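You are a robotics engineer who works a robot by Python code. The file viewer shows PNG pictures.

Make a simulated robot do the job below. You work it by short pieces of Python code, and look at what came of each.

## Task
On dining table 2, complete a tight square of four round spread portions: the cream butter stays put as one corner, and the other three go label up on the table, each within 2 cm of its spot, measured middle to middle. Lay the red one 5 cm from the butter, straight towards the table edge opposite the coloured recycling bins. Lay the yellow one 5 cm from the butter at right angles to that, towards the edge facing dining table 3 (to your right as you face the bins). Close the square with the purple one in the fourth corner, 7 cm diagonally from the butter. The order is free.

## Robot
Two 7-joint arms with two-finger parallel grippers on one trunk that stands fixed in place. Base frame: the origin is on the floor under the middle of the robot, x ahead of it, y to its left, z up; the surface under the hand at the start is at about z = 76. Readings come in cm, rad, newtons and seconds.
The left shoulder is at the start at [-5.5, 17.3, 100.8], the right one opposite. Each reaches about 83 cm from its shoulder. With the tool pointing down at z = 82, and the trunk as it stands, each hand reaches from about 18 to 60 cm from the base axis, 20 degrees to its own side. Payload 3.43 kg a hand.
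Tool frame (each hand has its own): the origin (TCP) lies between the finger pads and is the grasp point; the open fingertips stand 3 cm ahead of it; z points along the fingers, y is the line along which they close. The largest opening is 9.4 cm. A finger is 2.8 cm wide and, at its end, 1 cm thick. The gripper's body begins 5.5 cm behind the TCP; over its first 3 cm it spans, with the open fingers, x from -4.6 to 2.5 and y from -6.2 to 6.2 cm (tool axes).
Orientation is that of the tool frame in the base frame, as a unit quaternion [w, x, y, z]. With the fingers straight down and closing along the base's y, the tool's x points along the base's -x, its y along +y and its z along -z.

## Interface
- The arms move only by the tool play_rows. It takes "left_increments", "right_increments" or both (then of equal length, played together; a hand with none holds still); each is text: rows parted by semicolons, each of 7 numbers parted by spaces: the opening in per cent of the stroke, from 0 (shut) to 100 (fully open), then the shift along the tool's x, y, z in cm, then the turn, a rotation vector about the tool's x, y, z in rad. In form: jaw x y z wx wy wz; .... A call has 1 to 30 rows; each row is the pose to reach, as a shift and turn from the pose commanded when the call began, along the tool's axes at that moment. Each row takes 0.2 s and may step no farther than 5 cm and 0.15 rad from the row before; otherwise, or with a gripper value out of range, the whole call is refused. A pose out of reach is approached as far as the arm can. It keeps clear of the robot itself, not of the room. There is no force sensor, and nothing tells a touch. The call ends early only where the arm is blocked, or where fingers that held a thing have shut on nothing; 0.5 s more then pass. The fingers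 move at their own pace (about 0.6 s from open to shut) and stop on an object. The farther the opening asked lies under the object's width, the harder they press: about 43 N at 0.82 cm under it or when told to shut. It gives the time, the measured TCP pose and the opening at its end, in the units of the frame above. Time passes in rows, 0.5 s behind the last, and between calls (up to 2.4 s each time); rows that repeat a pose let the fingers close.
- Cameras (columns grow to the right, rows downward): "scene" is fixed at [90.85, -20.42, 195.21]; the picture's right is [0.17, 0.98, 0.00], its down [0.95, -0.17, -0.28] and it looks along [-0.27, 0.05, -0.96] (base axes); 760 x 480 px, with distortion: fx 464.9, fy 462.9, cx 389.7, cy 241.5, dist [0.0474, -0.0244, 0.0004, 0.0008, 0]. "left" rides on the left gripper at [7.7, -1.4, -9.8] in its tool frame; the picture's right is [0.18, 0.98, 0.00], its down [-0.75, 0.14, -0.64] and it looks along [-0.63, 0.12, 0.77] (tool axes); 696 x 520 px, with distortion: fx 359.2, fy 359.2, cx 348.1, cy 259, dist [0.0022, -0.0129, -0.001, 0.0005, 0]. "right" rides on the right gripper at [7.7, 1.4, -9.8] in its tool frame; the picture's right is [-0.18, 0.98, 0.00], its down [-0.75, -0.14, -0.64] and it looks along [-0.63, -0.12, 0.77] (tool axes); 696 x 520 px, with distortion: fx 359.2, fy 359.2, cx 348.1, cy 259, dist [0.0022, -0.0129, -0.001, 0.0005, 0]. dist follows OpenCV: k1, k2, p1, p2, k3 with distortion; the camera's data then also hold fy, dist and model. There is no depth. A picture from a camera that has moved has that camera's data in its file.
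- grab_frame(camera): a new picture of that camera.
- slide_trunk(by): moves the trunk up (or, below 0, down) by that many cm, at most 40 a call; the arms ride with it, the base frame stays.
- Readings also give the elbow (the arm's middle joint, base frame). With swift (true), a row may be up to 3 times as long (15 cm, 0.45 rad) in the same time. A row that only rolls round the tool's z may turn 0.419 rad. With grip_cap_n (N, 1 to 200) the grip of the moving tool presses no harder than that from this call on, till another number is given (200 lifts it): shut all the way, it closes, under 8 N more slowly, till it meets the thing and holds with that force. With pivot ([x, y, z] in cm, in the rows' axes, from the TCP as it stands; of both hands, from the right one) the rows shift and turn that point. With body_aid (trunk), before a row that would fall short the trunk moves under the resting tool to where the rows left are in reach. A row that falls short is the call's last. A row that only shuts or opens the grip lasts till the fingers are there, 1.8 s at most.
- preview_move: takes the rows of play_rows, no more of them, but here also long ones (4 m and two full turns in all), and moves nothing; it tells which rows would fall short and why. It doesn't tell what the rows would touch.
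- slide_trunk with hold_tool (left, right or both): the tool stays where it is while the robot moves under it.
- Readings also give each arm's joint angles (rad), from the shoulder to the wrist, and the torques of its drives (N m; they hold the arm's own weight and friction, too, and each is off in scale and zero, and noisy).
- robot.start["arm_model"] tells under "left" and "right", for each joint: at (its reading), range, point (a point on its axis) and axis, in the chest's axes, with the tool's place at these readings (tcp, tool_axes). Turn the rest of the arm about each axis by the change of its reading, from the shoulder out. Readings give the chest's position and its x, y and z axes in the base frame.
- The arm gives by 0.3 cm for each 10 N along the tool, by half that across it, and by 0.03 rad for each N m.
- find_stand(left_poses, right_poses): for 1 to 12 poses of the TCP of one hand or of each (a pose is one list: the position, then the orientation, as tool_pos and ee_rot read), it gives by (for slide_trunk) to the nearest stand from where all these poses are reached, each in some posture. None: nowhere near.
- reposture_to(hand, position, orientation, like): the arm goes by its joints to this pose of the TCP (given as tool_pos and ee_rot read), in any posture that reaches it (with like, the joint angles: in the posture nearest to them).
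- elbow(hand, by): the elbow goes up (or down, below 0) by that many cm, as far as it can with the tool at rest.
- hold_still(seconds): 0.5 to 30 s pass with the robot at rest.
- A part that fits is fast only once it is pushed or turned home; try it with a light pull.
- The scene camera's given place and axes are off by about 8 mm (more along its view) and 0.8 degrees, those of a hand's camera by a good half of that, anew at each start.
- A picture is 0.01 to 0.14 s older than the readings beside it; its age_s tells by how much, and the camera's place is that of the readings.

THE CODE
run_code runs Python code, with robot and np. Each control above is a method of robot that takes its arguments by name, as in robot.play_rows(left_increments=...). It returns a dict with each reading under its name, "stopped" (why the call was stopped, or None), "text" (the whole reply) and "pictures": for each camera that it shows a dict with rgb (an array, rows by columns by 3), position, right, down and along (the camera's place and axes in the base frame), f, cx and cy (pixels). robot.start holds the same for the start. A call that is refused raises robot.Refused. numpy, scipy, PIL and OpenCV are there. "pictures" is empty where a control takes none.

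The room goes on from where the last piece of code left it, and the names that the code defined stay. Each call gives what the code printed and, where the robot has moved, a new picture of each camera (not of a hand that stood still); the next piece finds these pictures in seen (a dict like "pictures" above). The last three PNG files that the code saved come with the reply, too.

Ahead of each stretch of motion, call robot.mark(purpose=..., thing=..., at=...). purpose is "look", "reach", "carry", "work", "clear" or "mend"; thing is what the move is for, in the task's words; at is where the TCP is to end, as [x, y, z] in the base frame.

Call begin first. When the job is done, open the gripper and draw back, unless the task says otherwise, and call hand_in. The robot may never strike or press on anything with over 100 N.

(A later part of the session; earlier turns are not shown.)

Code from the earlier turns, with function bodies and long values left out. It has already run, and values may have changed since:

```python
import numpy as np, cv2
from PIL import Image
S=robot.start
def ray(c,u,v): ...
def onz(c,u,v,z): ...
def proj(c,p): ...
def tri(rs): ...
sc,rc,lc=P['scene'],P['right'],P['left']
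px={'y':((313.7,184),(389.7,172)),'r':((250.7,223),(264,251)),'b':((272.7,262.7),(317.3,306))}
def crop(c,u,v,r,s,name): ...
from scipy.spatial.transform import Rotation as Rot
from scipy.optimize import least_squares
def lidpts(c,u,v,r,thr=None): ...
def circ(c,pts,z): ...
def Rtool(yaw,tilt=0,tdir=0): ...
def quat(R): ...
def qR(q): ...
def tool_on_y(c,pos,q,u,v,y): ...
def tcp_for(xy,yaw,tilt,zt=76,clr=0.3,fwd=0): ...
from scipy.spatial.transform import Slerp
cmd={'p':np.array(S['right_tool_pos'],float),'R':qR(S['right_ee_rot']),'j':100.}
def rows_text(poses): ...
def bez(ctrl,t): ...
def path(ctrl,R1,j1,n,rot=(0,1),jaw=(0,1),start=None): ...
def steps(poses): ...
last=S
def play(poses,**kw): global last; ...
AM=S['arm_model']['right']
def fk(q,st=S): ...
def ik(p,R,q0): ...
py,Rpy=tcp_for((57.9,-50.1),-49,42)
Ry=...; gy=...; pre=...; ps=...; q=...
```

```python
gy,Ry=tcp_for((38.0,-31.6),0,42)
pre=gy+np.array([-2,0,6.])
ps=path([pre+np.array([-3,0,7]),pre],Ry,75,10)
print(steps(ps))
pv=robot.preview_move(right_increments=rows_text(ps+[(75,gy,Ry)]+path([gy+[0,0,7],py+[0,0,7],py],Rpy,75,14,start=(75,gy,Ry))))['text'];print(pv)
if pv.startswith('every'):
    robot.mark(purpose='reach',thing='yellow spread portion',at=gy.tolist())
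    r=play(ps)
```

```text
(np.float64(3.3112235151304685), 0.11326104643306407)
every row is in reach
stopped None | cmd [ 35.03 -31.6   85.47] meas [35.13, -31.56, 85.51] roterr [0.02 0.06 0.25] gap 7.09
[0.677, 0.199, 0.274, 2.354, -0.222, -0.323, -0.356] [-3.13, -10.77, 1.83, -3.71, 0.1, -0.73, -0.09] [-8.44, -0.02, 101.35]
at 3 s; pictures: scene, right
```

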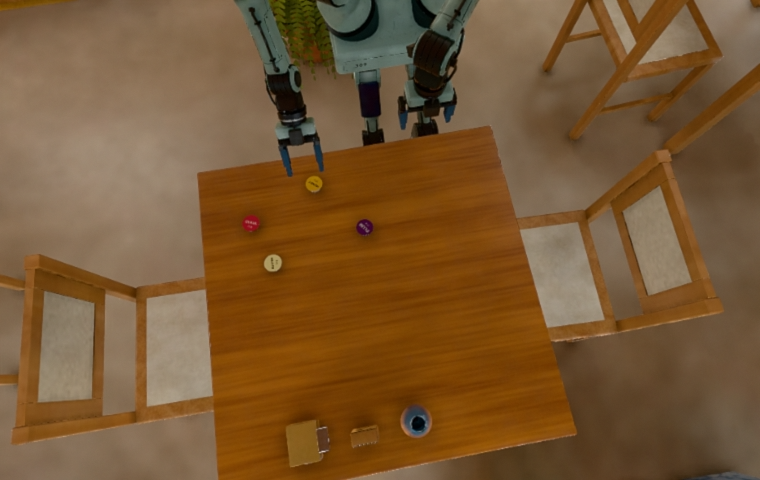

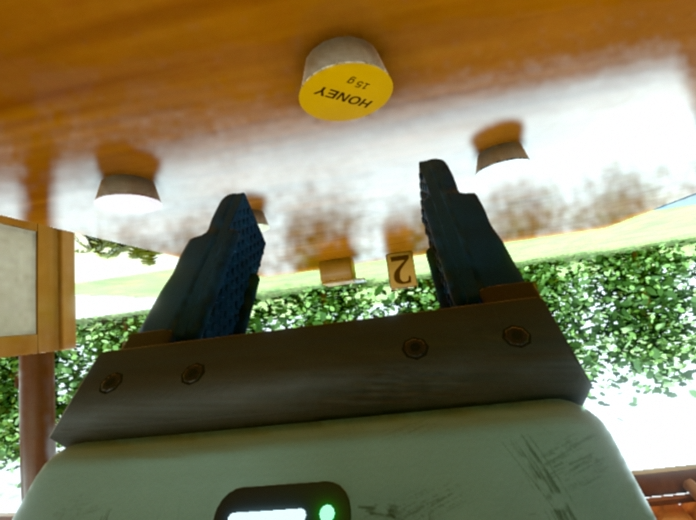

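```python
V=[dict(c=rc,s=sc,st=S),dict(c=seen['right'],s=seen['scene'],st=last)]
c1=V[1]['c']
crop(c1,345,80,60,8,'a.png')
im=Image.new('RGB',(1440,720))
im.paste(crop(c1,240,225,45,8,'t.png'),(0,0));im.paste(crop(c1,435,195,45,8,'t.png'),(720,0));im.save('b.png')
crop(V[1]['s'],305,160,40,12,'c.png')
pts=lidpts(c1,346,91,40)
for z in (77.3,77.6,77.9,78.2): print(z,circ(c1,pts,z),circ(rc,lidpts(rc,389.7,172,19),z))
for v in V:
    R=qR(v['st']['right_ee_rot']);c=v['c'];print(R.T@(c['position']-np.array(v['st']['right_tool_pos'])),(np.array([c['right'],c['down'],c['along']])@R).round(4).tolist())
```

```text
77.3 (array([ 38.56, -30.9 ,   2.16]), np.float64(0.0299532715978712), 72) (array([ 38.15, -31.27,   2.23]), np.float64(0.020100225158324436), 72)
77.6 (array([ 38.1 , -30.88,   2.1 ]), np.float64(0.029374881628976723), 72) (array([ 38.  , -31.28,   2.21]), np.float64(0.019946242500317846), 72)
77.9 (array([ 37.64, -30.85,   2.03]), np.float64(0.028791607520335383), 72) (array([ 37.84, -31.29,   2.2 ]), np.float64(0.01979220460053277), 72)
78.2 (array([ 37.18, -30.82,   1.97]), np.float64(0.0282030719448344), 72) (array([ 37.69, -31.3 ,   2.18]), np.float64(0.019638091540352898), 72)
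[ 7.64  1.42 -9.78] [[-0.1846, 0.9828, -0.0002], [-0.7535, -0.1417, -0.642], [-0.631, -0.1183, 0.7666]]
[ 7.8   1.69 -9.91] [[-0.1865, 0.9825, 0.0009], [-0.7547, -0.1426, -0.6404], [-0.6291, -0.1199, 0.7681]]
at 3 s; pictures: t.png, b.png, c.png
```

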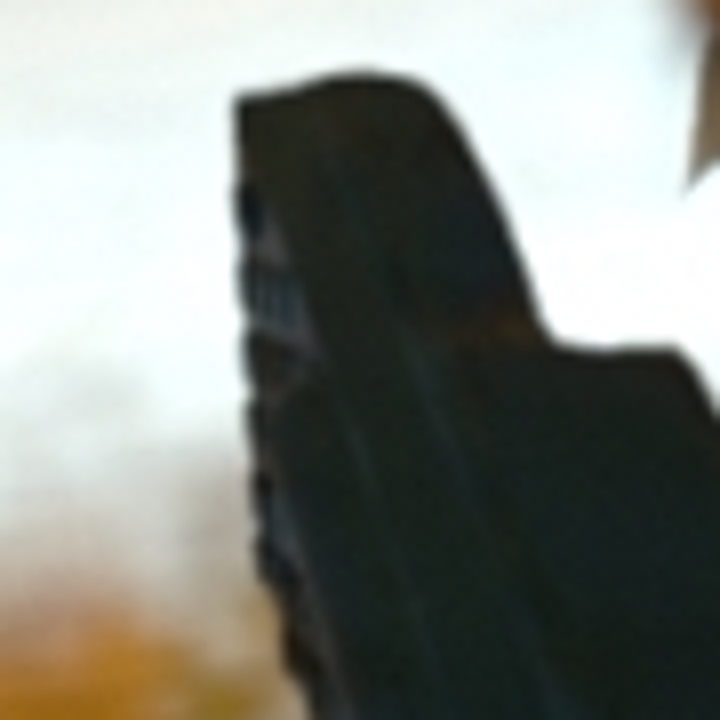

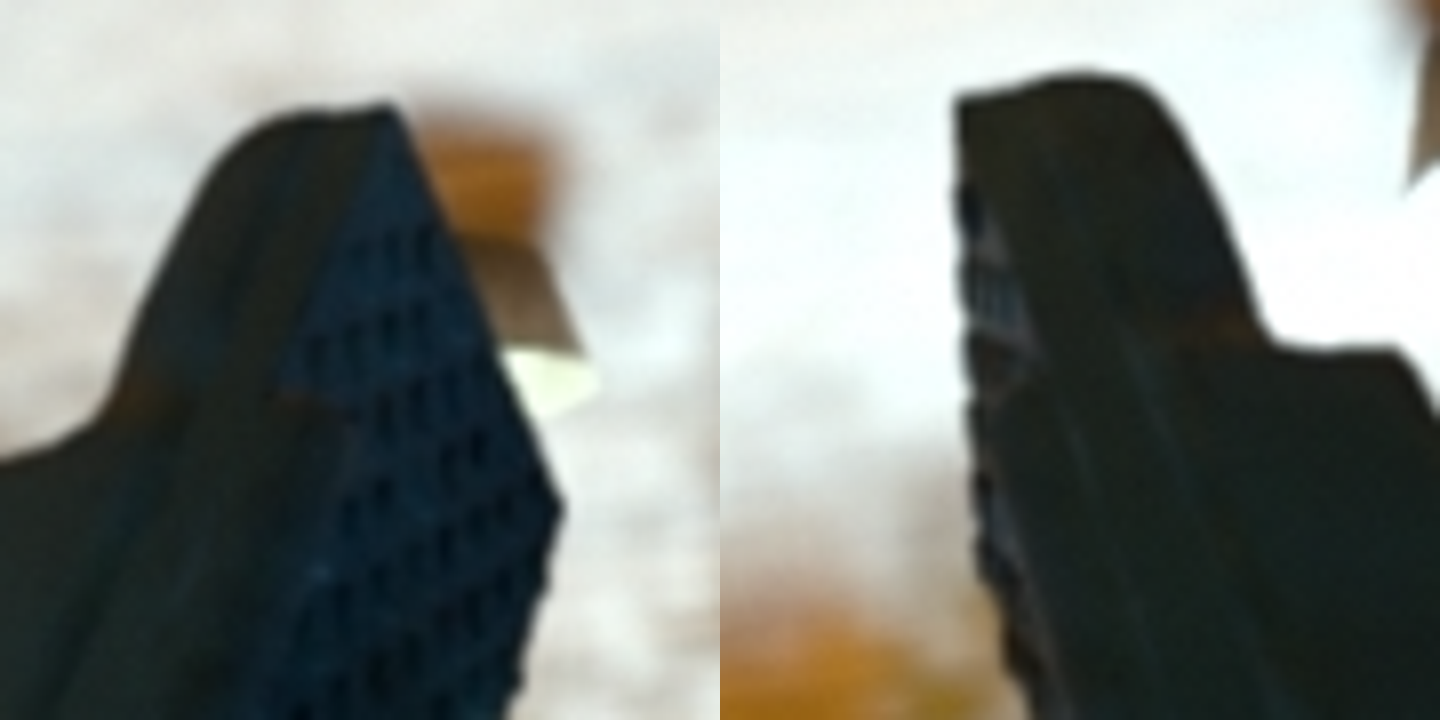

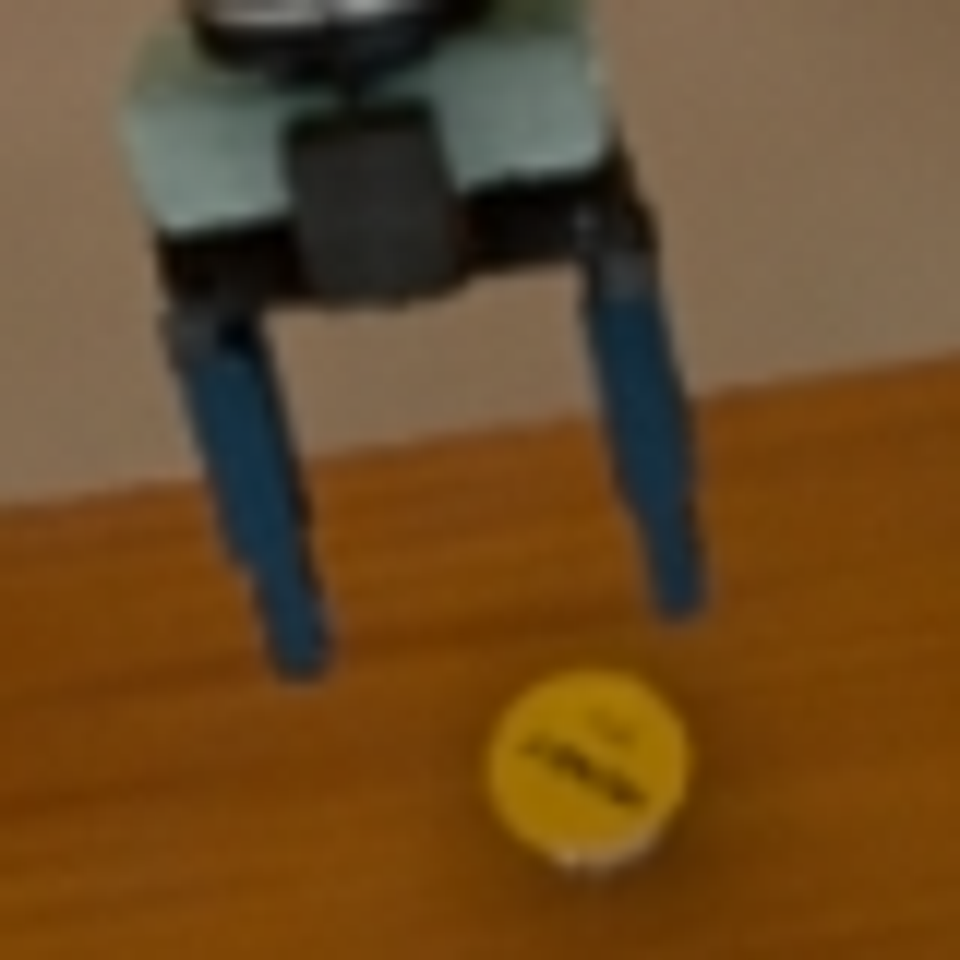

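```python
from scipy.ndimage import map_coordinates as mc
CT=np.array([7.7,1.42,-9.8]); 
CR=Rot.from_matrix(np.array([[-0.185,0.9827,0],[-0.754,-0.142,-0.641],[-0.630,-0.119,0.767]]).T).as_matrix()
def camR(c): return Rot.from_matrix(np.array([c['right'],c['down'],c['along']]).T).as_matrix()
def setcam(c,p,R): d=dict(c);d.update(position=p,right=R[:,0],down=R[:,1],along=R[:,2]);return d
def toolpose(v):
    R1=qR(v['st']['right_ee_rot']);R2=camR(v['c'])@CR.T
    R=Rot.from_matrix([R1,R2]).mean().as_matrix()
    return (np.array(v['st']['right_tool_pos'])+v['c']['position']-R@CT+v.get('cmd',v['st']['right_tool_pos']))/3,R
V[1]['cmd']=cmd['p'].copy()
def ring(x,y,z,r,an): return np.c_[x+r*np.cos(an),y+r*np.sin(an),np.full(len(an),z)]
def edges(c,x,y,z,r,an,w=4):
    im=cv2.GaussianBlur(c['rgb'].astype(np.float32),(0,0),0.8)
    a=proj(c,ring(x,y,z,r,an));b=proj(c,ring(x,y,z,r,an+0.01));t=b-a;t/=np.linalg.norm(t,axis=1)[:,None];n=np.c_[t[:,1],-t[:,0]]
    s=np.arange(-w,w+.01,0.1);out=[]
    for p,m in zip(a,n):
        q=p+s[:,None]*m;val=np.stack([mc(im[...,k],[q[:,1],q[:,0]],order=3,mode='nearest',prefilter=False) for k in range(3)],-1)
        g=np.linalg.norm(np.gradient(val,axis=0),axis=1);i=g.argmax()
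        if 2<i<len(s)-3: out.append(q[i])
    return np.array(out)
def ringres(c,pts,x,y,z,r):
    K=np.array([[c['f'],0,c['cx']],[0,c['fy'],c['cy']],[0,0,1]])
    n=cv2.undistortPoints(pts[:,None].astype(float),K,np.array(c['dist'],float))[:,0]
    d=n[:,:1]*c['right']+n[:,1:]*c['down']+c['along'];q=c['position']+d*((z-c['position'][2])/d[:,2:])
    an=np.arctan2(q[:,1]-y,q[:,0]-x);a=proj(c,ring(x,y,z,r,an));b=proj(c,ring(x,y,z,r,an+0.01));t=b-a;t/=np.linalg.norm(t,axis=1)[:,None]
    return (pts-a)[:,0]*t[:,1]-(pts-a)[:,1]*t[:,0]
full=np.linspace(0,2*np.pi,36,endpoint=False)
OB=[]  # (view or 's', object, part, pts)
init={}
for k,a in dict(y=(313.7,184),r=(250.7,223),b=(272.7,262.7),p=(364.5,227)).items():
    x=circ(sc,lidpts(sc,*a,8.5),77.5)[0];OB.append(('s',k,'lid',edges(sc,x[0],x[1],77.5,x[2],full,2)));init[k]=x[:2]+[0,0.8]
for k,(a,b) in px.items():
    x=circ(rc,lidpts(rc,*b,{'y':19,'r':15,'b':13}[k]),77.5)[0];OB.append((0,k,'lid',edges(rc,x[0],x[1],77.5,x[2],full,2)))
OB.append((1,'y','lid',edges(c1,38.1,-30.88,77.6,2.1,full,3)))
crop(c1,345,80,60,8,'a.png')
im=Image.new('RGB',(1440,720))
im.paste(crop(c1,128,190,45,8,'b.png'),(0,0));im.paste(crop(c1,502,160,45,8,'b.png'),(720,0));im.save('b.png')
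```

```text
at 3 s; pictures: a.png, b.png
```

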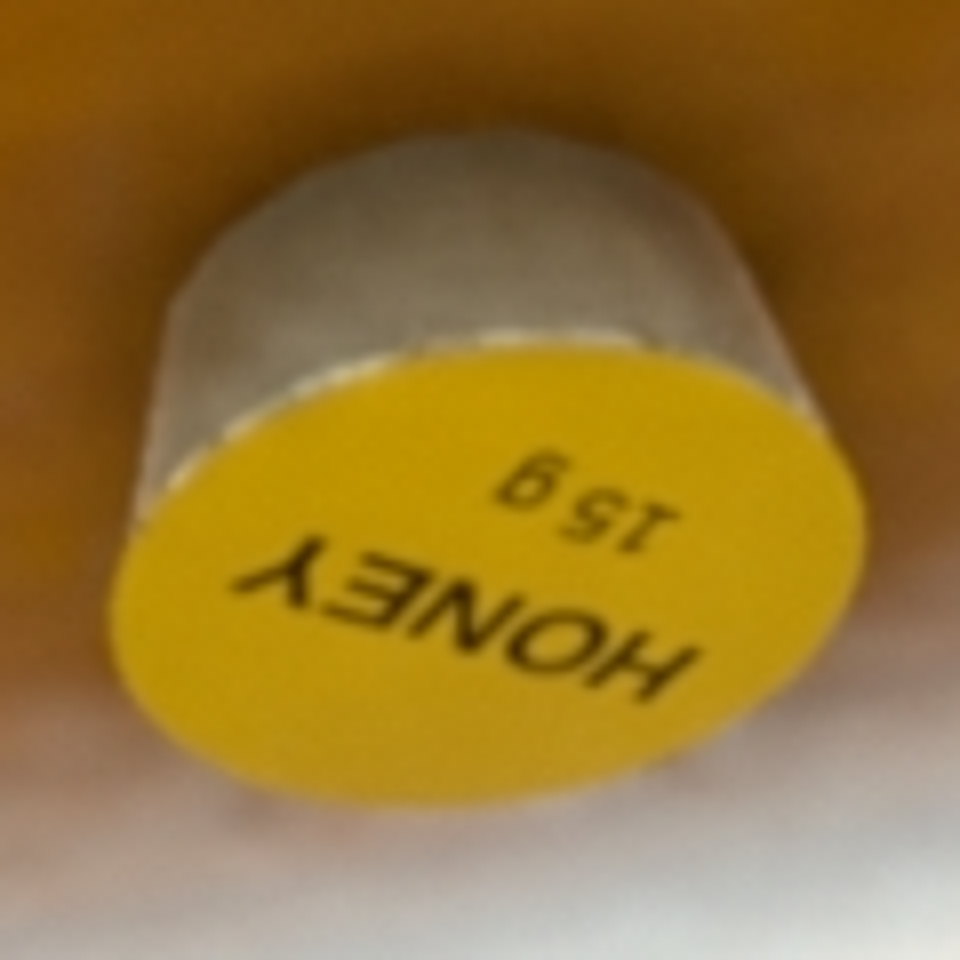

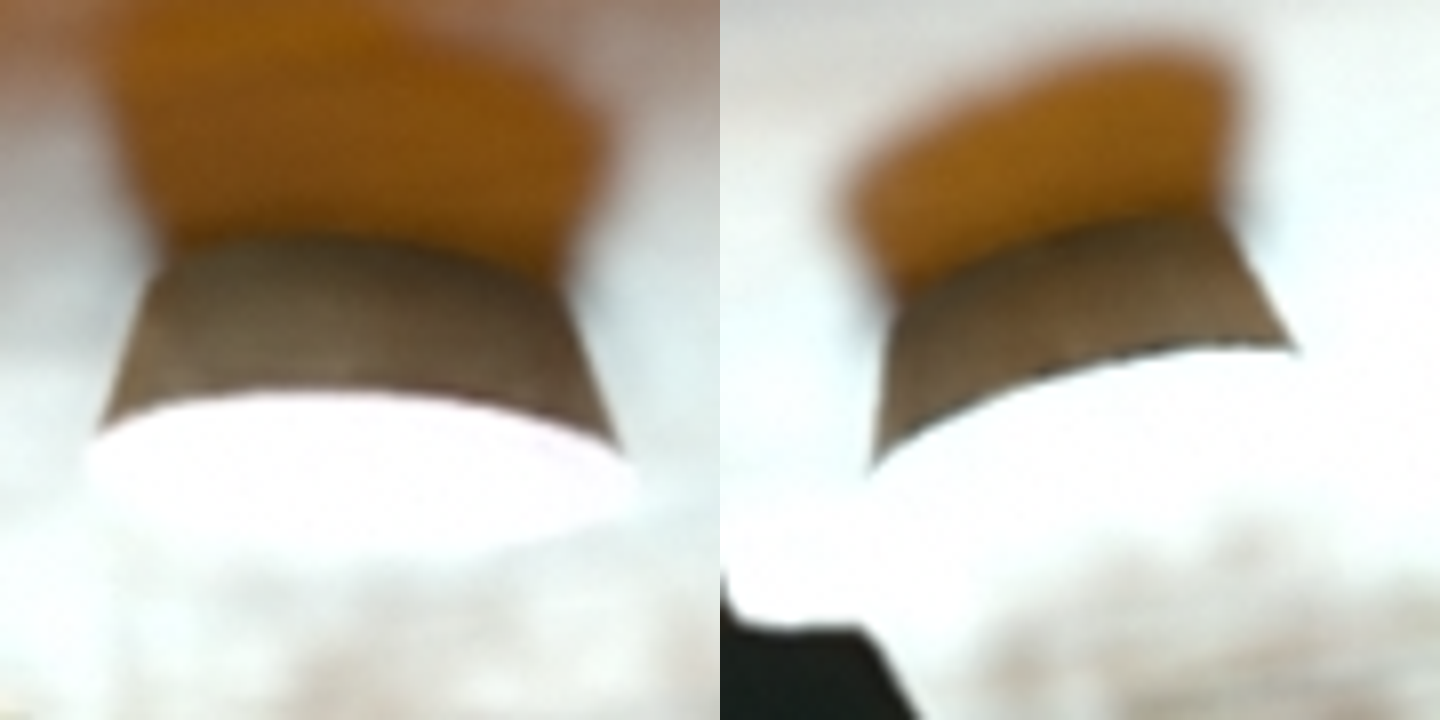

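```python
def cp(u0,v0,s,l): return np.array([(u0+a/s-0.5,v0+b/s-0.5) for a,b in l])
OB.append((1,'y','base',cp(285,20,8,[(175,295),(225,230),(300,178),(400,140),(500,128),(600,145),(660,172),(705,205)])))
OB.append((1,'r','base',cp(83,145,8,[(165,270),(230,243),(340,233),(450,247),(550,285)])))
OB.append((1,'r','lid',cp(83,145,8,[(100,437),(180,405),(340,390),(500,405),(620,455)])))
OB.append((1,'p','base',cp(457-90,115,8,[(900,305),(980,262),(1080,225),(1160,212),(1215,215)])))
OB.append((1,'p','lid',cp(457-90,115,8,[(872,470),(960,415),(1080,370),(1200,350),(1298,355)])))
OB.append((1,'b','lid',cp(195,180,8,[(510,347),(560,352),(600,378)])))
OB.append((1,'b','base',cp(195,180,8,[(470,238),(530,245)])))
FC=[(9.41,1,-1,cp(100,180,5,[(592,86)])[0]),(9.41,-1,-1,cp(100,180,5,[(711,333)])[0]),(9.41,1,1,cp(420,140,5,[(141,86)])[0]),(9.41,-1,1,cp(420,140,5,[(144,380)])[0]),
    (7.09,1,-1,(243.5,192.2)),(7.09,-1,-1,(265.1,242.9)),(7.09,1,1,(418.9,161.4)),(7.09,-1,1,(421.7,221.0))]
SF=[(1,-1,(289.75,176.2)),(1,1,(321.3,171.0)),(0,-1,cp(205,0,8,[(382,848)])[0]),(0,1,cp(205,0,8,[(754,790)])[0])]
def BA(verbose=True):
    names=list(init);nv=len(V);TP=[toolpose(v) for v in V]
    x0=np.r_[np.zeros(12),76,1.6,2.2,1.8,1.6,2.28,1.9,1.25,3.0,np.concatenate([init[k] for k in names]),np.zeros(6*nv)]
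    def unpack(x):
        m={};m['ct']=CT+x[:3];m['cr']=Rot.from_rotvec(x[3:6]).as_matrix()@CR
        m['s']=setcam(sc,sc['position']+x[6:9],Rot.from_rotvec(x[9:12]).as_matrix()@camR(sc))
        m['zt']=x[12];m['dim']=x[13:16];m['dimb']=x[16:19];m['w'],m['tz']=x[19:21]
        m['xy']={k:x[21+2*i:23+2*i] for i,k in enumerate(names)}
        e=x[21+2*len(names):].reshape(nv,6);m['e']=e;m['tp']=[]
        for i in range(nv):
            p=TP[i][0]+e[i,:3];R=Rot.from_rotvec(e[i,3:]).as_matrix()@TP[i][1];m['tp'].append((p,R))
            m[i]=setcam(V[i]['c'],p+R@m['ct'],R@m['cr'])
        return m
    def res(x,parts=False):
        m=unpack(x);r={}
        r['prior']=np.r_[x[:3]/0.35,x[3:6]/0.007,x[6:9]/[.6,.6,1.2],x[9:12]/0.011,(x[12]-76)/0.5,(x[16]-x[13])/0.3,(x[18]-x[15]-0.08)/0.1,(x[20]-3)/0.06,(m['e'][:,:3]/0.06).ravel(),(m['e'][:,3:]/0.002).ravel()]
        for v,k,part,pts in OB:
            h,rl,rb=m['dimb'] if k=='b' else m['dim']
            rr=ringres(m[v],pts,*m['xy'][k],m['zt']+(h if part=='lid' else 0),rl if part=='lid' else rb)
            r[(v,k,part)]=rr/0.5*min(1,np.sqrt(6/len(pts)))
        ct=setcam(rc,m['ct'],m['cr'])
        r['fc']=np.concatenate([proj(ct,[sx*m['w'],sy*g/2,m['tz']])[0]-uv for g,sx,sy,uv in FC])/1.0
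        r['sf']=np.concatenate([proj(m['s'],m['tp'][v][0]+m['tp'][v][1]@[-m['w'],sy*(V[v]['st']['right_finger_gap']/2+0.45),m['tz']])[0]-uv for v,sy,uv in SF])/0.7
        return r if parts else np.concatenate(list(r.values()))
    o=least_squares(res,x0,x_scale='jac',loss='soft_l1',f_scale=2);m=unpack(o.x);sd=np.sqrt(np.diag(np.linalg.pinv(o.jac.T@o.jac)))
    if verbose:
        print('hand',o.x[:3],np.degrees(o.x[3:6]),'scene',o.x[6:9],np.degrees(o.x[9:12]))
        print('zt,h,r,rb,...',o.x[12:21],sd[12:21]);print(m['xy'],sd[21:23])
        print({k:round(float(np.sqrt(np.mean(v**2))),2) for k,v in res(o.x,True).items()})
    return m
M=BA()
```

```text
hand [ 0.18  0.49 -0.3 ] [-0.33 -0.3  -0.26] scene [ 0.01  0.54 -0.46] [ 0.36 -0.2  -0.33]
zt,h,r,rb,... [76.    1.64  2.23  1.78  1.65  2.27  1.77  1.36  2.98] [0.1  0.03 0.01 0.03 0.06 0.03 0.09 0.02 0.06]
{'y': array([ 38.17, -30.48]), 'r': array([ 46.47, -48.27]), 'b': array([ 58.3 , -43.83]), 'p': array([ 52.8 , -19.04])} [0.09 0.06]
{'prior': 0.57, ('s', 'y', 'lid'): 0.26, ('s', 'r', 'lid'): 0.17, ('s', 'b', 'lid'): 0.13, ('s', 'p', 'lid'): 0.21, (0, 'y', 'lid'): 0.37, (0, 'r', 'lid'): 0.31, (0, 'b', 'lid'): 0.13, (1, 'y', 'lid'): 0.27, (1, 'y', 'base'): 0.29, (1, 'r', 'base'): 0.73, (1, 'r', 'lid'): 0.58, (1, 'p', 'base'): 0.55, (1, 'p', 'lid'): 0.41, (1, 'b', 'lid'): 0.28, (1, 'b', 'base'): 1.0, 'fc': 0.64, 'sf': 0.55}
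at 3 s; pictures: none, as the robot has not moved
```

```python
gy,Ry=tcp_for(M['xy']['y'],0,42,clr=0.35,fwd=-0.1)
robot.mark(purpose='reach',thing='yellow spread portion',at=gy.tolist())
ps=path([gy+np.array([-0.5,0,3]),gy],Ry,66,5)
ps+=[(0,gy,Ry)]
print(steps(ps))
r=play(ps,grip_cap_n=10)
```

```text
(np.float64(1.9926260141186865), 1.6166379827988345e-16)
stopped None | cmd [ 37.1  -30.48  79.52] meas [37.14, -30.4, 79.5] roterr [0.02 0.27 0.26] gap 4.29
[0.583, 0.424, 0.19, 2.279, -0.12, -0.468, -0.478] [-3.22, -12.54, 2.52, -2.95, -0.14, -0.66, -0.08] [-8.44, -0.01, 101.35]
at 6 s; pictures: scene, right
```

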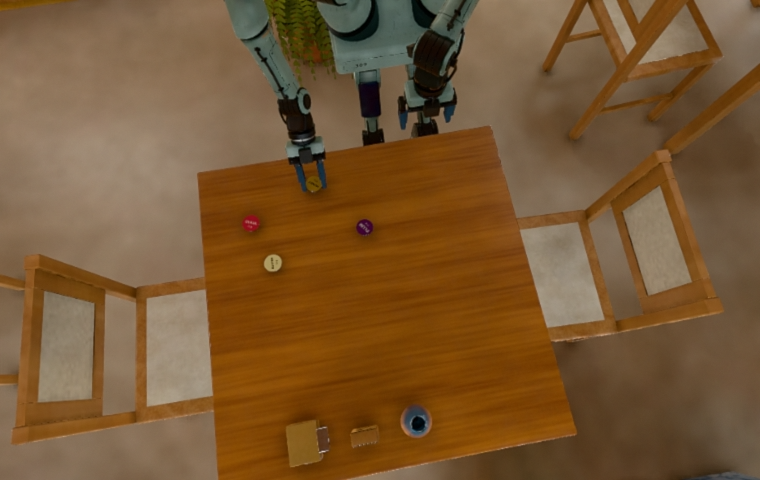

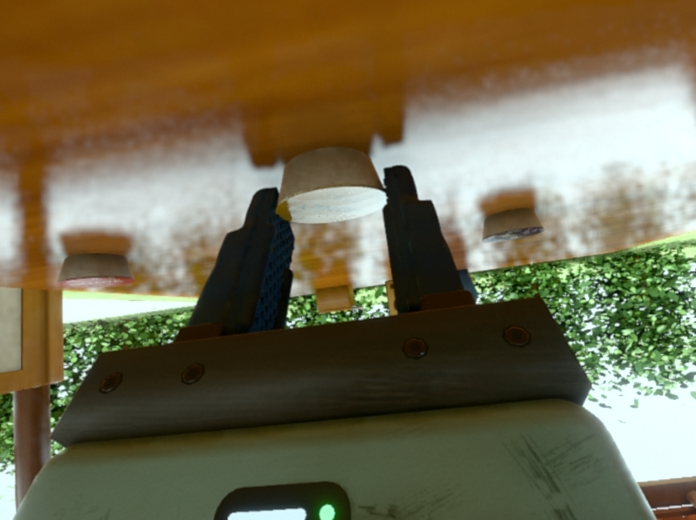

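```python
def view_now():
    return dict(c=seen['right'],s=seen['scene'],st=last,cmd=cmd['p'].copy())
def handcam(v):
    p,R=toolpose(v);return setcam(v['c'],p+R@M['ct'],R@M['cr'])
def scenecam(s): return setcam(s,M['s']['position'],camR(M['s']))
def cup_pts(xy,dz=0):
    h,rl,rb=M['dim'];return np.r_[ring(*xy,M['zt']+h+dz,rl,full),ring(*xy,M['zt']+dz,rb,full)]
def overlay(c,sets,box,s,name):
    im=np.array(Image.fromarray(c['rgb']).crop(box).resize(((box[2]-box[0])*s,(box[3]-box[1])*s),Image.BICUBIC))
    for pts in sets:
        if ((pts-c['position'])@c['along']).min()<1: continue
        for u,v in proj(c,pts):
            if abs(u)<2000 and abs(v)<2000: cv2.circle(im,(int((u+.5-box[0])*s),int((v+.5-box[1])*s)),2,(0,255,0),-1)
    Image.fromarray(im).save(name)
v2=view_now()
overlay(handcam(v2),[cup_pts(M['xy'][k]) for k in 'yrp'],(40,100,560,310),3,'a.png')
def finger_pts(gap):
    out=[]
    for z in np.arange(3,-5.6,-0.1):
        th=1.0 if z>0.9 else 1.9; w=1.38 if z>0.9 else 1.5
        for x in np.linspace(-w,w,15):
            for y in np.linspace(0,th,6): out+=[(x,gap/2+y,z),(x,-gap/2-y,z)]
    return np.array(out)
def clear(p,R,gap,xy,r=2.27):
    q=p+finger_pts(gap)@R.T
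    dr=np.linalg.norm(q[:,:2]-xy,axis=1)-r;dz=q[:,2]-77.65
    return np.where((dr<0)&(dz<0),np.maximum(dr,dz),np.hypot(np.maximum(dr,0),np.maximum(dz,0))).min()
B=M['xy']['b'].copy()
for a in [(197.5,173),(490.5,126),(576,434),(218,479)]: print(onz(M['s'],*a,76))
for yaw in (-45,-49,-52):
    for d in (5.0,5.2):
        py,Rpy=tcp_for(B+[0,-d],yaw,42,clr=0.35,fwd=-0.1)
        print(yaw,d,clear(py,Rpy,4.3,B),clear(py,Rpy,5.4,B),robot.find_stand(right_poses=[[*py,*quat(Rpy)],[*(py+[0.8,-0.4,0]),*quat(Rpy)]])['by'])
```

```text
[ 28.88 -61.42  76.  ]
[28.84 21.43 76.  ]
[111.85  21.61  76.  ]
[106.32 -61.76  76.  ]
-45 5.0 0.05179821603806104 0.04314771852634314 0.0
-45 5.2 0.16648120584159645 0.12810279351951687 0.0
-49 5.0 0.19369107286662768 0.19330190201360678 0.0
-49 5.2 0.20886160832391157 0.20788661706186015 0.0
-52 5.0 0.2164245563297945 0.21381852830886208 None
-52 5.2 0.3160352570000127 0.31711871414272447 None
at 6 s; pictures: scene, a.png
```

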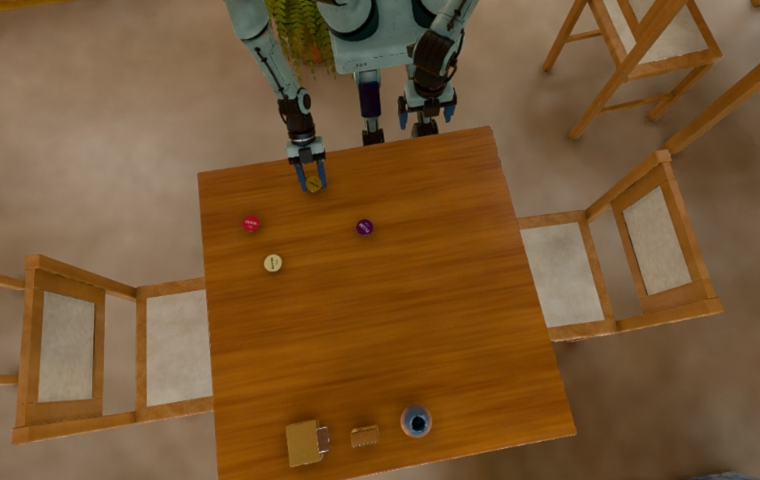

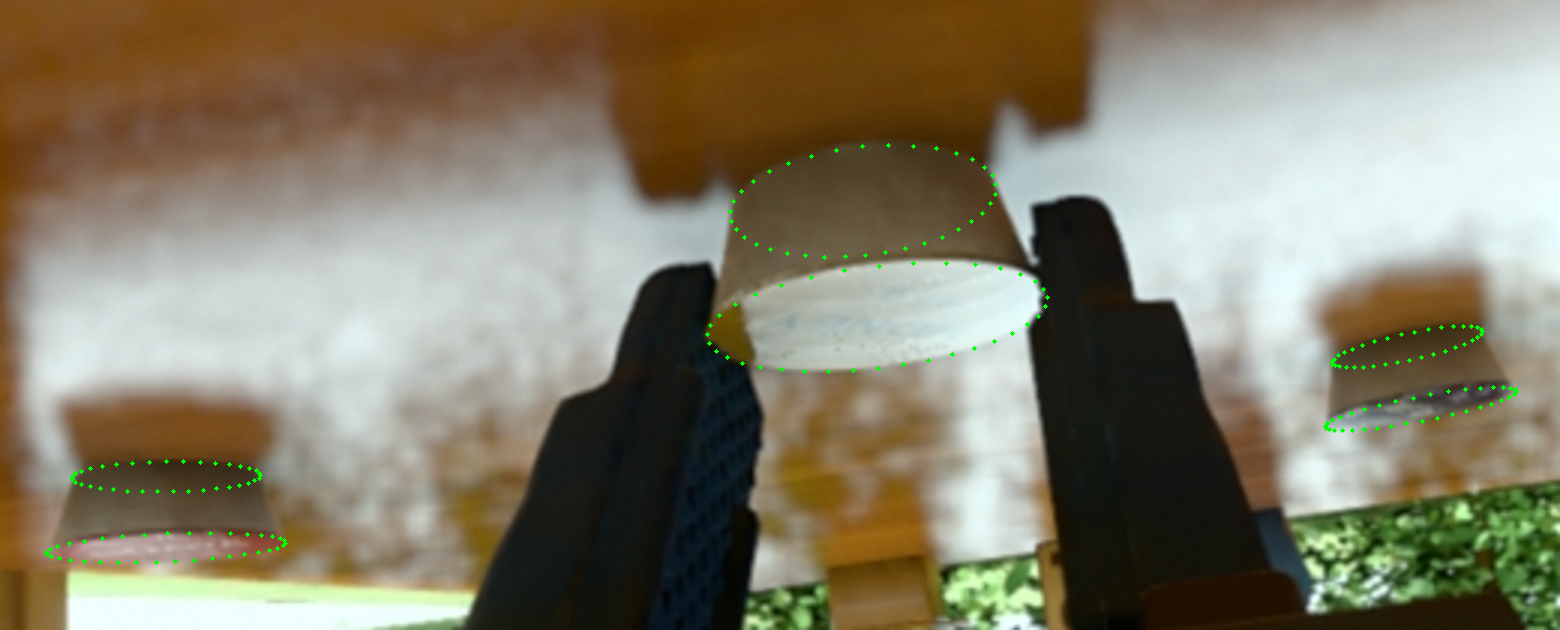

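```python
TY=B+[0,-5.25]
py,Rpy=tcp_for(TY,-51,42,clr=0.35,fwd=-0.1)
hov=py+[0,0,2.5]
ps=path([gy+[0,0,7],py+[-3,2,7],hov],Rpy,0,13,rot=(0.05,0.97))
print(steps(ps),clear(py,Rpy,5.4,B))
q=np.array(last['right_joint angles'])
for j,p,R in ps: q,e=ik(p,R,q);print(p,q,round(e,2))
pv=robot.preview_move(right_increments=rows_text(ps+[(0,py,Rpy)]))['text'];print(pv)
if pv.startswith('every'):
    robot.mark(purpose='carry',thing='yellow spread portion',at=py.tolist())
    r=play(ps)
```

```text
(np.float64(3.6224213709419986), 0.1166215857976416) 0.30483798997772255
[ 37.12 -30.5   79.95] [ 0.58  0.41  0.19  2.29 -0.12 -0.47 -0.48] 0.0
[ 37.46 -30.8   81.15] [ 0.58  0.38  0.2   2.28 -0.11 -0.43 -0.47] 0.0
[ 38.55 -31.78  82.57] [ 0.52  0.35  0.16  2.25  0.01 -0.39 -0.49] 0.0
[ 40.37 -33.41  83.74] [ 0.43  0.34  0.08  2.17  0.16 -0.34 -0.54] 0.0
[ 42.69 -35.47  84.54] [ 0.3   0.37 -0.05  2.07  0.35 -0.3  -0.62] 0.0
[ 45.3  -37.78  85.  ] [ 0.14  0.42 -0.23  1.94  0.57 -0.24 -0.69] 0.0
[ 48.02 -40.17  85.13] [-0.05  0.53 -0.48  1.78  0.79 -0.15 -0.73] 0.0
[ 50.66 -42.48  84.96] [-0.23  0.71 -0.81  1.61  0.91  0.01 -0.59] 0.0
[ 53.07 -44.55  84.53] [-0.29  0.92 -1.05  1.43  0.93  0.19 -0.33] 0.0
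[ 55.08 -46.25  83.87] [-0.26  1.08 -1.21  1.25  0.92  0.34 -0.09] 0.0
[ 56.55 -47.44  83.08] [-0.21  1.19 -1.31  1.09  0.9   0.44  0.1 ] 0.0
[ 57.39 -48.08  82.34] [-0.16  1.25 -1.35  0.99  0.89  0.5   0.2 ] 0.0
[ 57.63 -48.25  82.02] [-0.15  1.26 -1.35  0.96  0.89  0.5   0.21] 0.0
every row is in reach
stopped stopped in row 11 (right hand): the held thing left the tool; the commanded pose is now the measured one | cmd [ 57.63 -48.25  82.02] meas [55.16, -46.2, 83.73] roterr [-0.03  0.15  4.95] gap 2.29
[-0.281, 1.162, -1.335, 1.23, 1.11, 0.417, -0.168] [-6.02, -15.18, -6.84, -4.6, 0.09, -0.67, -0.03] [-8.45, -0.01, 101.35]
at 9 s; pictures: scene, right
```

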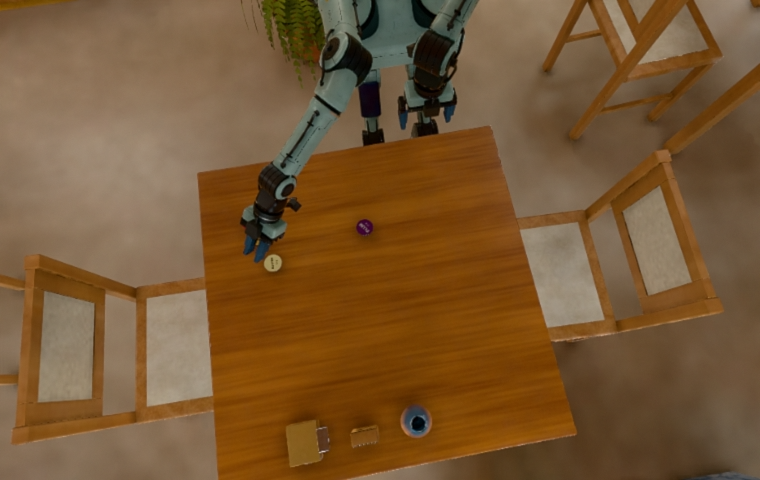

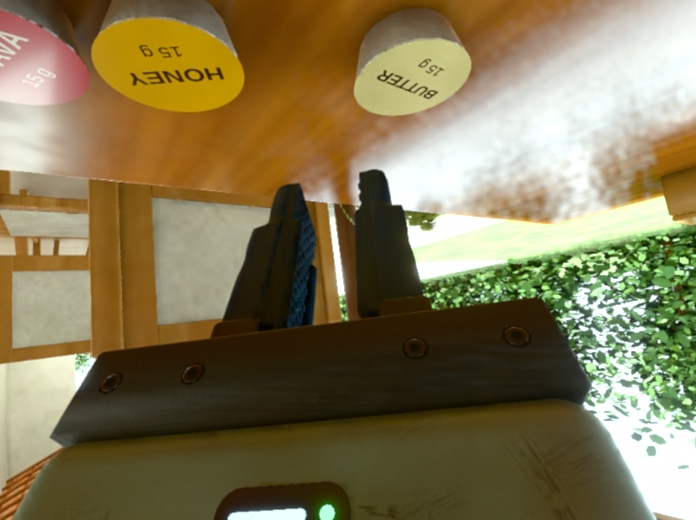

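```python
print(last['text'])
cmd['p']=np.array(last['right_tool_pos']);cmd['R']=qR(last['right_ee_rot']);cmd['j']=24.
v3=view_now();c3=handcam(v3)
def fitcup(c,xy0,r=2.23,an=full,ws=(12,5,3),z=77.64):
    xy=np.array(xy0[:2],float)
    H,W=c['rgb'].shape[:2]
    for w in ws:
        pts=edges(c,*xy,z,r,an,w);pts=pts[(pts[:,0]>3)&(pts[:,1]>3)&(pts[:,0]<W-3)]
        o=least_squares(lambda x:ringres(c,pts,*x,z,r),xy,loss='cauchy',f_scale=1.5);xy=o.x
    return xy,np.median(abs(o.fun)),pts
now={}
for k,uv in dict(y=(167,66),b=(412,78),r=(20,60)).items():
    xy,e,pts=fitcup(c3,onz(c3,*uv,77.64),2.27 if k=='b' else 2.23);now[k]=xy;print(k,xy,e,M['xy'][k])
overlay(c3,[cup_pts(now[k]) for k in now],(0,0,520,330),3,'a.png')
overlay(scenecam(v3['s']),[cup_pts(now[k]) for k in now],(210,160,330,290),8,'b.png')
```

```text
clock: 8.6
left_tool_pos: [36.31, -0.9, 101.26]
left_ee_rot: [0.0, 0.0, 1.0, 0.0]
left_finger_gap: 9.4
left_joint angles: [-0.607, 0.475, -0.012, 1.499, -0.379, 1.271, 0.702]
left_joint torques: [-2.6, -8.81, 0.6, -8.43, -0.02, -0.19, 0.23]
left_elbow: [12.74, 17.09, 127.36]
right_tool_pos: [55.16, -46.2, 83.73]
right_ee_rot: [0.329, 0.365, 0.86, -0.141]
right_finger_gap: 2.29
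right_joint angles: [-0.281, 1.162, -1.335, 1.23, 1.11, 0.417, -0.168]
right_joint torques: [-6.02, -15.18, -6.84, -4.6, 0.09, -0.67, -0.03]
right_elbow: [25.81, -16.65, 109.46]
right joints allow a turn about the tool's z of: [3.142, -4.363]
trunk travel left (down, up): [-28.5, 5.0]
chest position: [-8.45, -0.01, 101.35]
chest axes: [[0.9904, 0.0, -0.1386], [0.0, 1.0, 0.0], [0.1386, 0.0, 0.9904]]
stopped in row 11 (right hand): the held thing left the tool; the commanded pose is now the measured one
y [ 50.38 -47.18] 0.205733788033221 [ 38.17 -30.48]
b [ 58.1  -43.93] 0.5817219252421318 [ 58.3  -43.83]
r [ 46.49 -48.73] 1.2561006472462668 [ 46.47 -48.27]
at 9 s; pictures: a.png, b.png
```

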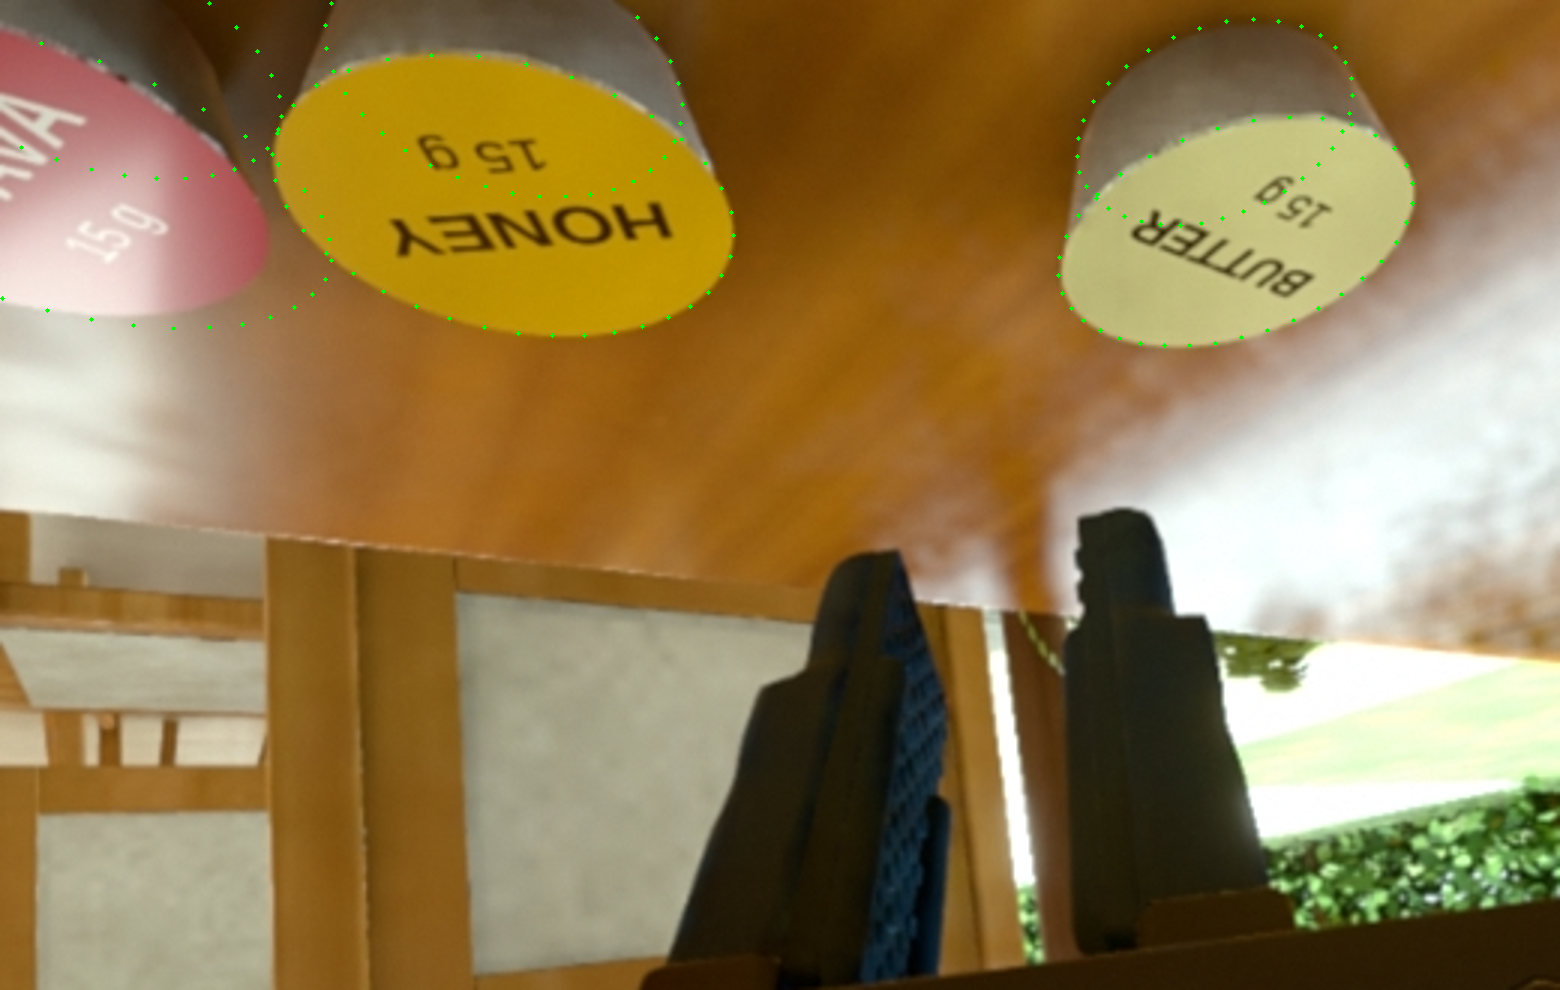

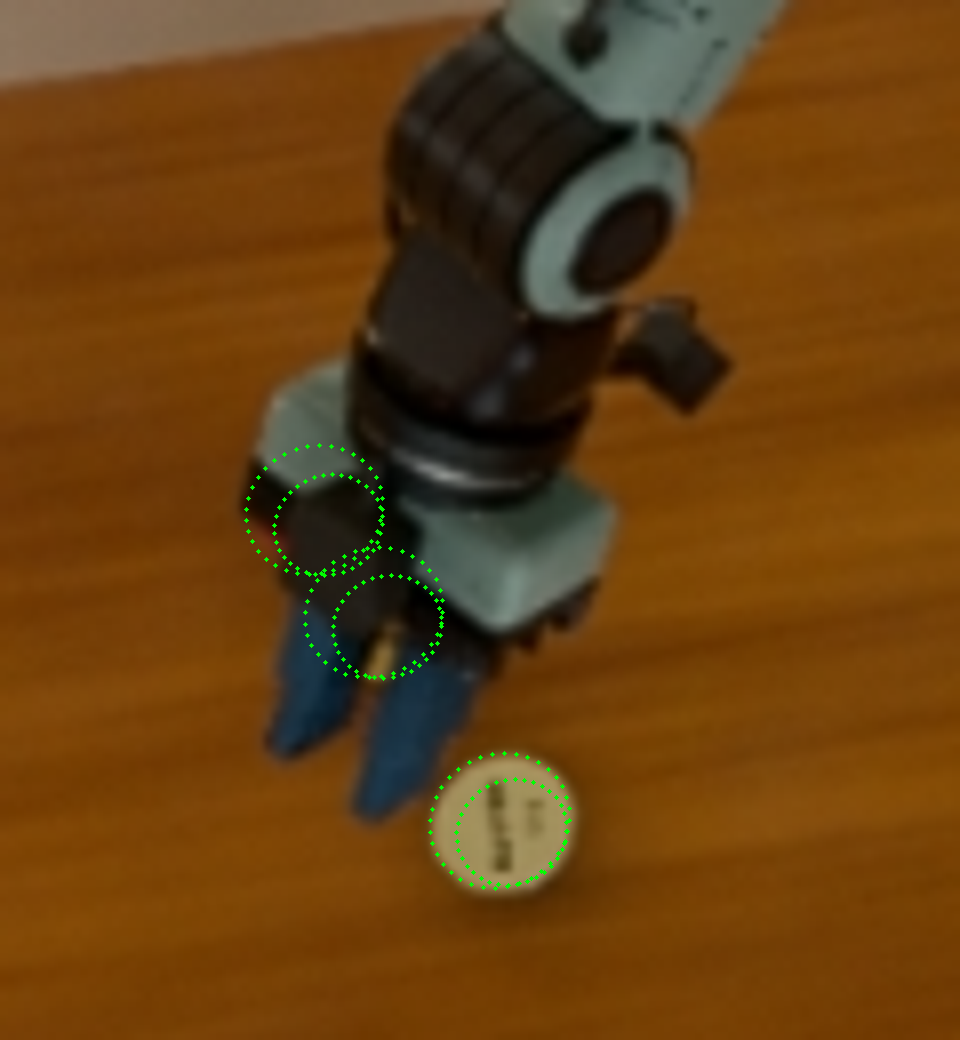

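```python
V.append(v3); i3=len(V)-1
init['y2']=now['y'];init['r2']=np.array([46.0,-48.7])
OB.append((i3,'y2','lid',fitcup(c3,now['y'])[2]))
OB.append((i3,'b','lid',fitcup(c3,now['b'])[2]))
OB.append((i3,'r2','lid',cp(0,0,3,[(5,31),(60,52),(130,90),(200,145),(250,200),(269,245),(255,285),(200,311),(130,316),(60,311),(5,302)])))
M=BA()
B=M['xy']['b'].copy();Y2=M['xy']['y2'];R2=M['xy']['r2'];print(np.linalg.norm(Y2-R2))
for yaw in (5,0,-5,-10,-15,-20):
    g,R=tcp_for(Y2,yaw,42,clr=0.22,fwd=0.1);print(yaw,clear(g,R,5.7,R2),clear(g,R,4.3,R2))
for yaw in (-48,-51,-53):
    g,R=tcp_for(B+[0,-5.2],yaw,42,clr=0.22,fwd=0.1);print(yaw,clear(g,R,5.4,B))
gy,Ry=tcp_for(Y2,-8,42,clr=0.22,fwd=0.1)
ps=path([gy+[0,0,5.5],gy+[0,0,4],gy],Ry,61,11,rot=(0,0.8),jaw=(0,0.4))
print(steps(ps),[ (round(clear(p,R,j*.094,Y2,2.23),2),round(clear(p,R,j*.094,R2),2),round(clear(p,R,j*.094,B),2)) for j,p,R in ps])
q=np.array(last['right_joint angles'])
for j,p,R in ps: q,e=ik(p,R,q);print(p,q,round(e,2))
print(robot.preview_move(right_increments=rows_text(ps))['text'])
```

```text
hand [ 0.14  0.53 -0.36] [-0.25 -0.12 -0.15] scene [-0.05  0.51 -0.72] [ 0.29 -0.15 -0.42]
zt,h,r,rb,... [76.    1.64  2.23  1.78  1.62  2.25  1.79  1.36  2.96] [0.09 0.03 0.01 0.03 0.05 0.02 0.09 0.02 0.06]
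{'y': array([ 38.11, -30.52]), 'r': array([ 46.34, -48.32]), 'b': array([ 58.16, -43.9 ]), 'p': array([ 52.71, -19.14]), 'y2': array([ 50.38, -47.15]), 'r2': array([ 45.9 , -48.68])} [0.08 0.05]
{'prior': 0.59, ('s', 'y', 'lid'): 0.24, ('s', 'r', 'lid'): 0.16, ('s', 'b', 'lid'): 0.14, ('s', 'p', 'lid'): 0.23, (0, 'y', 'lid'): 0.37, (0, 'r', 'lid'): 0.32, (0, 'b', 'lid'): 0.18, (1, 'y', 'lid'): 0.31, (1, 'y', 'base'): 0.27, (1, 'r', 'base'): 0.68, (1, 'r', 'lid'): 0.59, (1, 'p', 'base'): 0.56, (1, 'p', 'lid'): 0.41, (1, 'b', 'lid'): 0.32, (1, 'b', 'base'): 0.82, (2, 'y2', 'lid'): 0.38, (2, 'b', 'lid'): 0.34, (2, 'r2', 'lid'): 1.41, 'fc': 0.69, 'sf': 0.51}
4.7292378838503994
5 1.1231805941637372 0.8782765508133886
0 0.889398110535308 0.7094676983029258
-5 0.6659320366502935 0.5525410174539082
-10 0.45523707256003304 0.41135353945639785
-15 0.25971836959856787 0.2537533552204194
-20 0.0731694116562246 0.07207821018931555
-48 0.20238166032772156
-51 0.3394024426832646
-53 0.41720533761089507
(np.float64(1.312740586168111), 0.11812772810231352) [(np.float64(3.43), np.float64(6.16), np.float64(2.96)), (np.float64(3.33), np.float64(5.81), np.float64(3.06)), (np.float64(3.31), np.float64(5.41), np.float64(3.2)), (np.float64(3.32), np.float64(4.79), np.float64(3.39)), (np.float64(3.24), np.float64(4.17), np.float64(3.85)), (np.float64(2.6), np.float64(3.29), np.float64(4.33)), (np.float64(1.47), np.float64(2.4), np.float64(4.0)), (np.float64(0.67), np.float64(1.74), np.float64(3.49)), (np.float64(0.64), np.float64(1.05), np.float64(3.07)), (np.float64(0.64), np.float64(0.67), np.float64(2.9)), (np.float64(0.64), np.float64(0.54), np.float64(2.87))]
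[ 54.97 -46.23  83.77] [-0.28  1.14 -1.3   1.26  1.12  0.39 -0.22] 0.0
[ 54.43 -46.31  83.87] [-0.27  1.07 -1.22  1.3   1.14  0.33 -0.37] 0.0
[ 53.57 -46.43  84.01] [-0.23  0.95 -1.07  1.37  1.17  0.25 -0.6 ] 0.0
[ 52.46 -46.6   84.1 ] [-0.1   0.79 -0.81  1.44  1.17  0.14 -0.88] 0.0
[ 51.2  -46.78  84.01] [ 0.14  0.65 -0.45  1.5   1.09  0.05 -1.1 ] 0.0
[ 50.09 -46.95  83.33] [ 0.41  0.59 -0.11  1.54  0.97  0.01 -1.24] 0.0
[ 49.64 -47.01  82.14] [ 0.58  0.61  0.09  1.53  0.9   0.04 -1.36] 0.0
[ 49.54 -47.03  81.01] [ 0.67  0.64  0.17  1.51  0.87  0.08 -1.44] 0.0
[ 49.52 -47.03  80.13] [ 0.7   0.67  0.21  1.5   0.86  0.06 -1.46] 0.0
[ 49.52 -47.03  79.58] [ 0.71  0.68  0.24  1.5   0.86  0.04 -1.47] 0.0
[ 49.52 -47.03  79.39] [ 0.72  0.69  0.24  1.5   0.86  0.04 -1.47] 0.0
every row is in reach
at 10 s; pictures: scene, right
```

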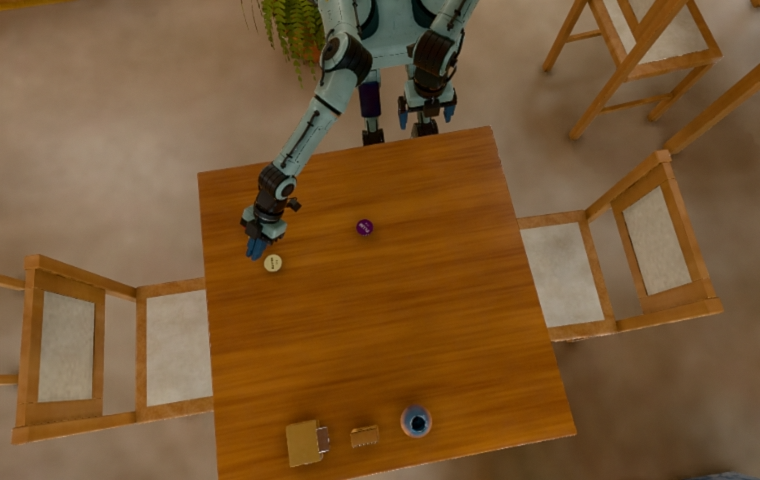

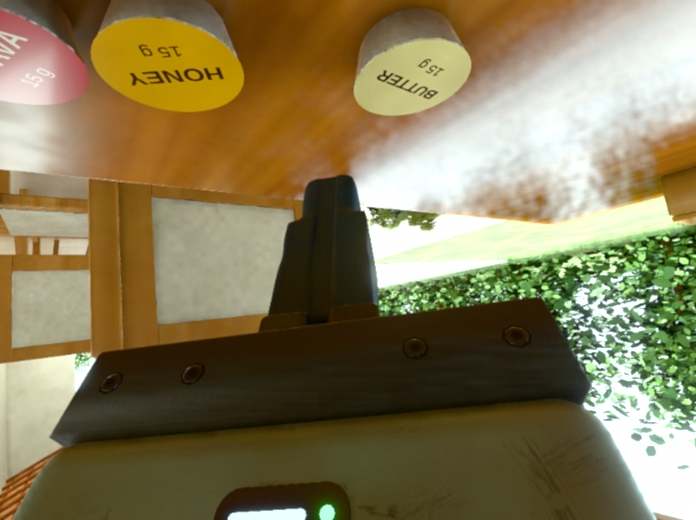

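```python
a=onz(M[1],316,91,77.64)-onz(M[1],370,103,77.64);b=onz(M[2],132,79,77.64)-onz(M[2],222,74,77.64)
print(np.degrees(np.arctan2(a[1],a[0])),np.degrees(np.arctan2(b[1],b[0])))
cmd['j']=10.
ps=path([gy+[0,0,5.5],gy+[0,0,4],gy],Ry,61,11,rot=(0,0.8),jaw=(0,0.3))
robot.mark(purpose='mend',thing='yellow spread portion',at=gy.tolist())
r=play(ps,grip_cap_n=10)
f=robot.grab_frame(camera='right');print(f.keys())
c=f['pictures']['right'];v=dict(c=c,st=last,cmd=cmd['p'].copy())
overlay(handcam(v),[cup_pts(Y2),cup_pts(R2)],(100,60,480,300),4,'a.png')
if r['stopped'] is None and np.linalg.norm(np.array(r['right_tool_pos'])-gy)<0.25:
    r=play([(44,gy,Ry)],grip_cap_n=4)
```

```text
-127.18001205540753 -148.95627901001882
stopped None | cmd [ 49.52 -47.03  79.39] meas [49.64, -47.06, 79.47] roterr [ 0.02 -0.18 -0.09] gap 5.63
[0.572, 0.677, 0.023, 1.492, 1.431, 0.129, -1.941] [-3.6, -17.09, 2.22, -5.44, 0.29, 0.36, -0.12] [-8.59, -0.05, 101.24]
dict_keys(['stopped', 'text', 'taken', 'pictures'])
stopped None | cmd [ 49.52 -47.03  79.39] meas [49.61, -47.06, 79.42] roterr [-0.04 -0.17 -0.24] gap 4.27
[0.572, 0.677, 0.023, 1.492, 1.433, 0.131, -1.941] [-4.23, -17.32, 1.77, -5.57, 0.2, 0.39, -0.09] [-8.6, -0.05, 101.23]
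at 14 s; pictures: scene, right, a.png
```

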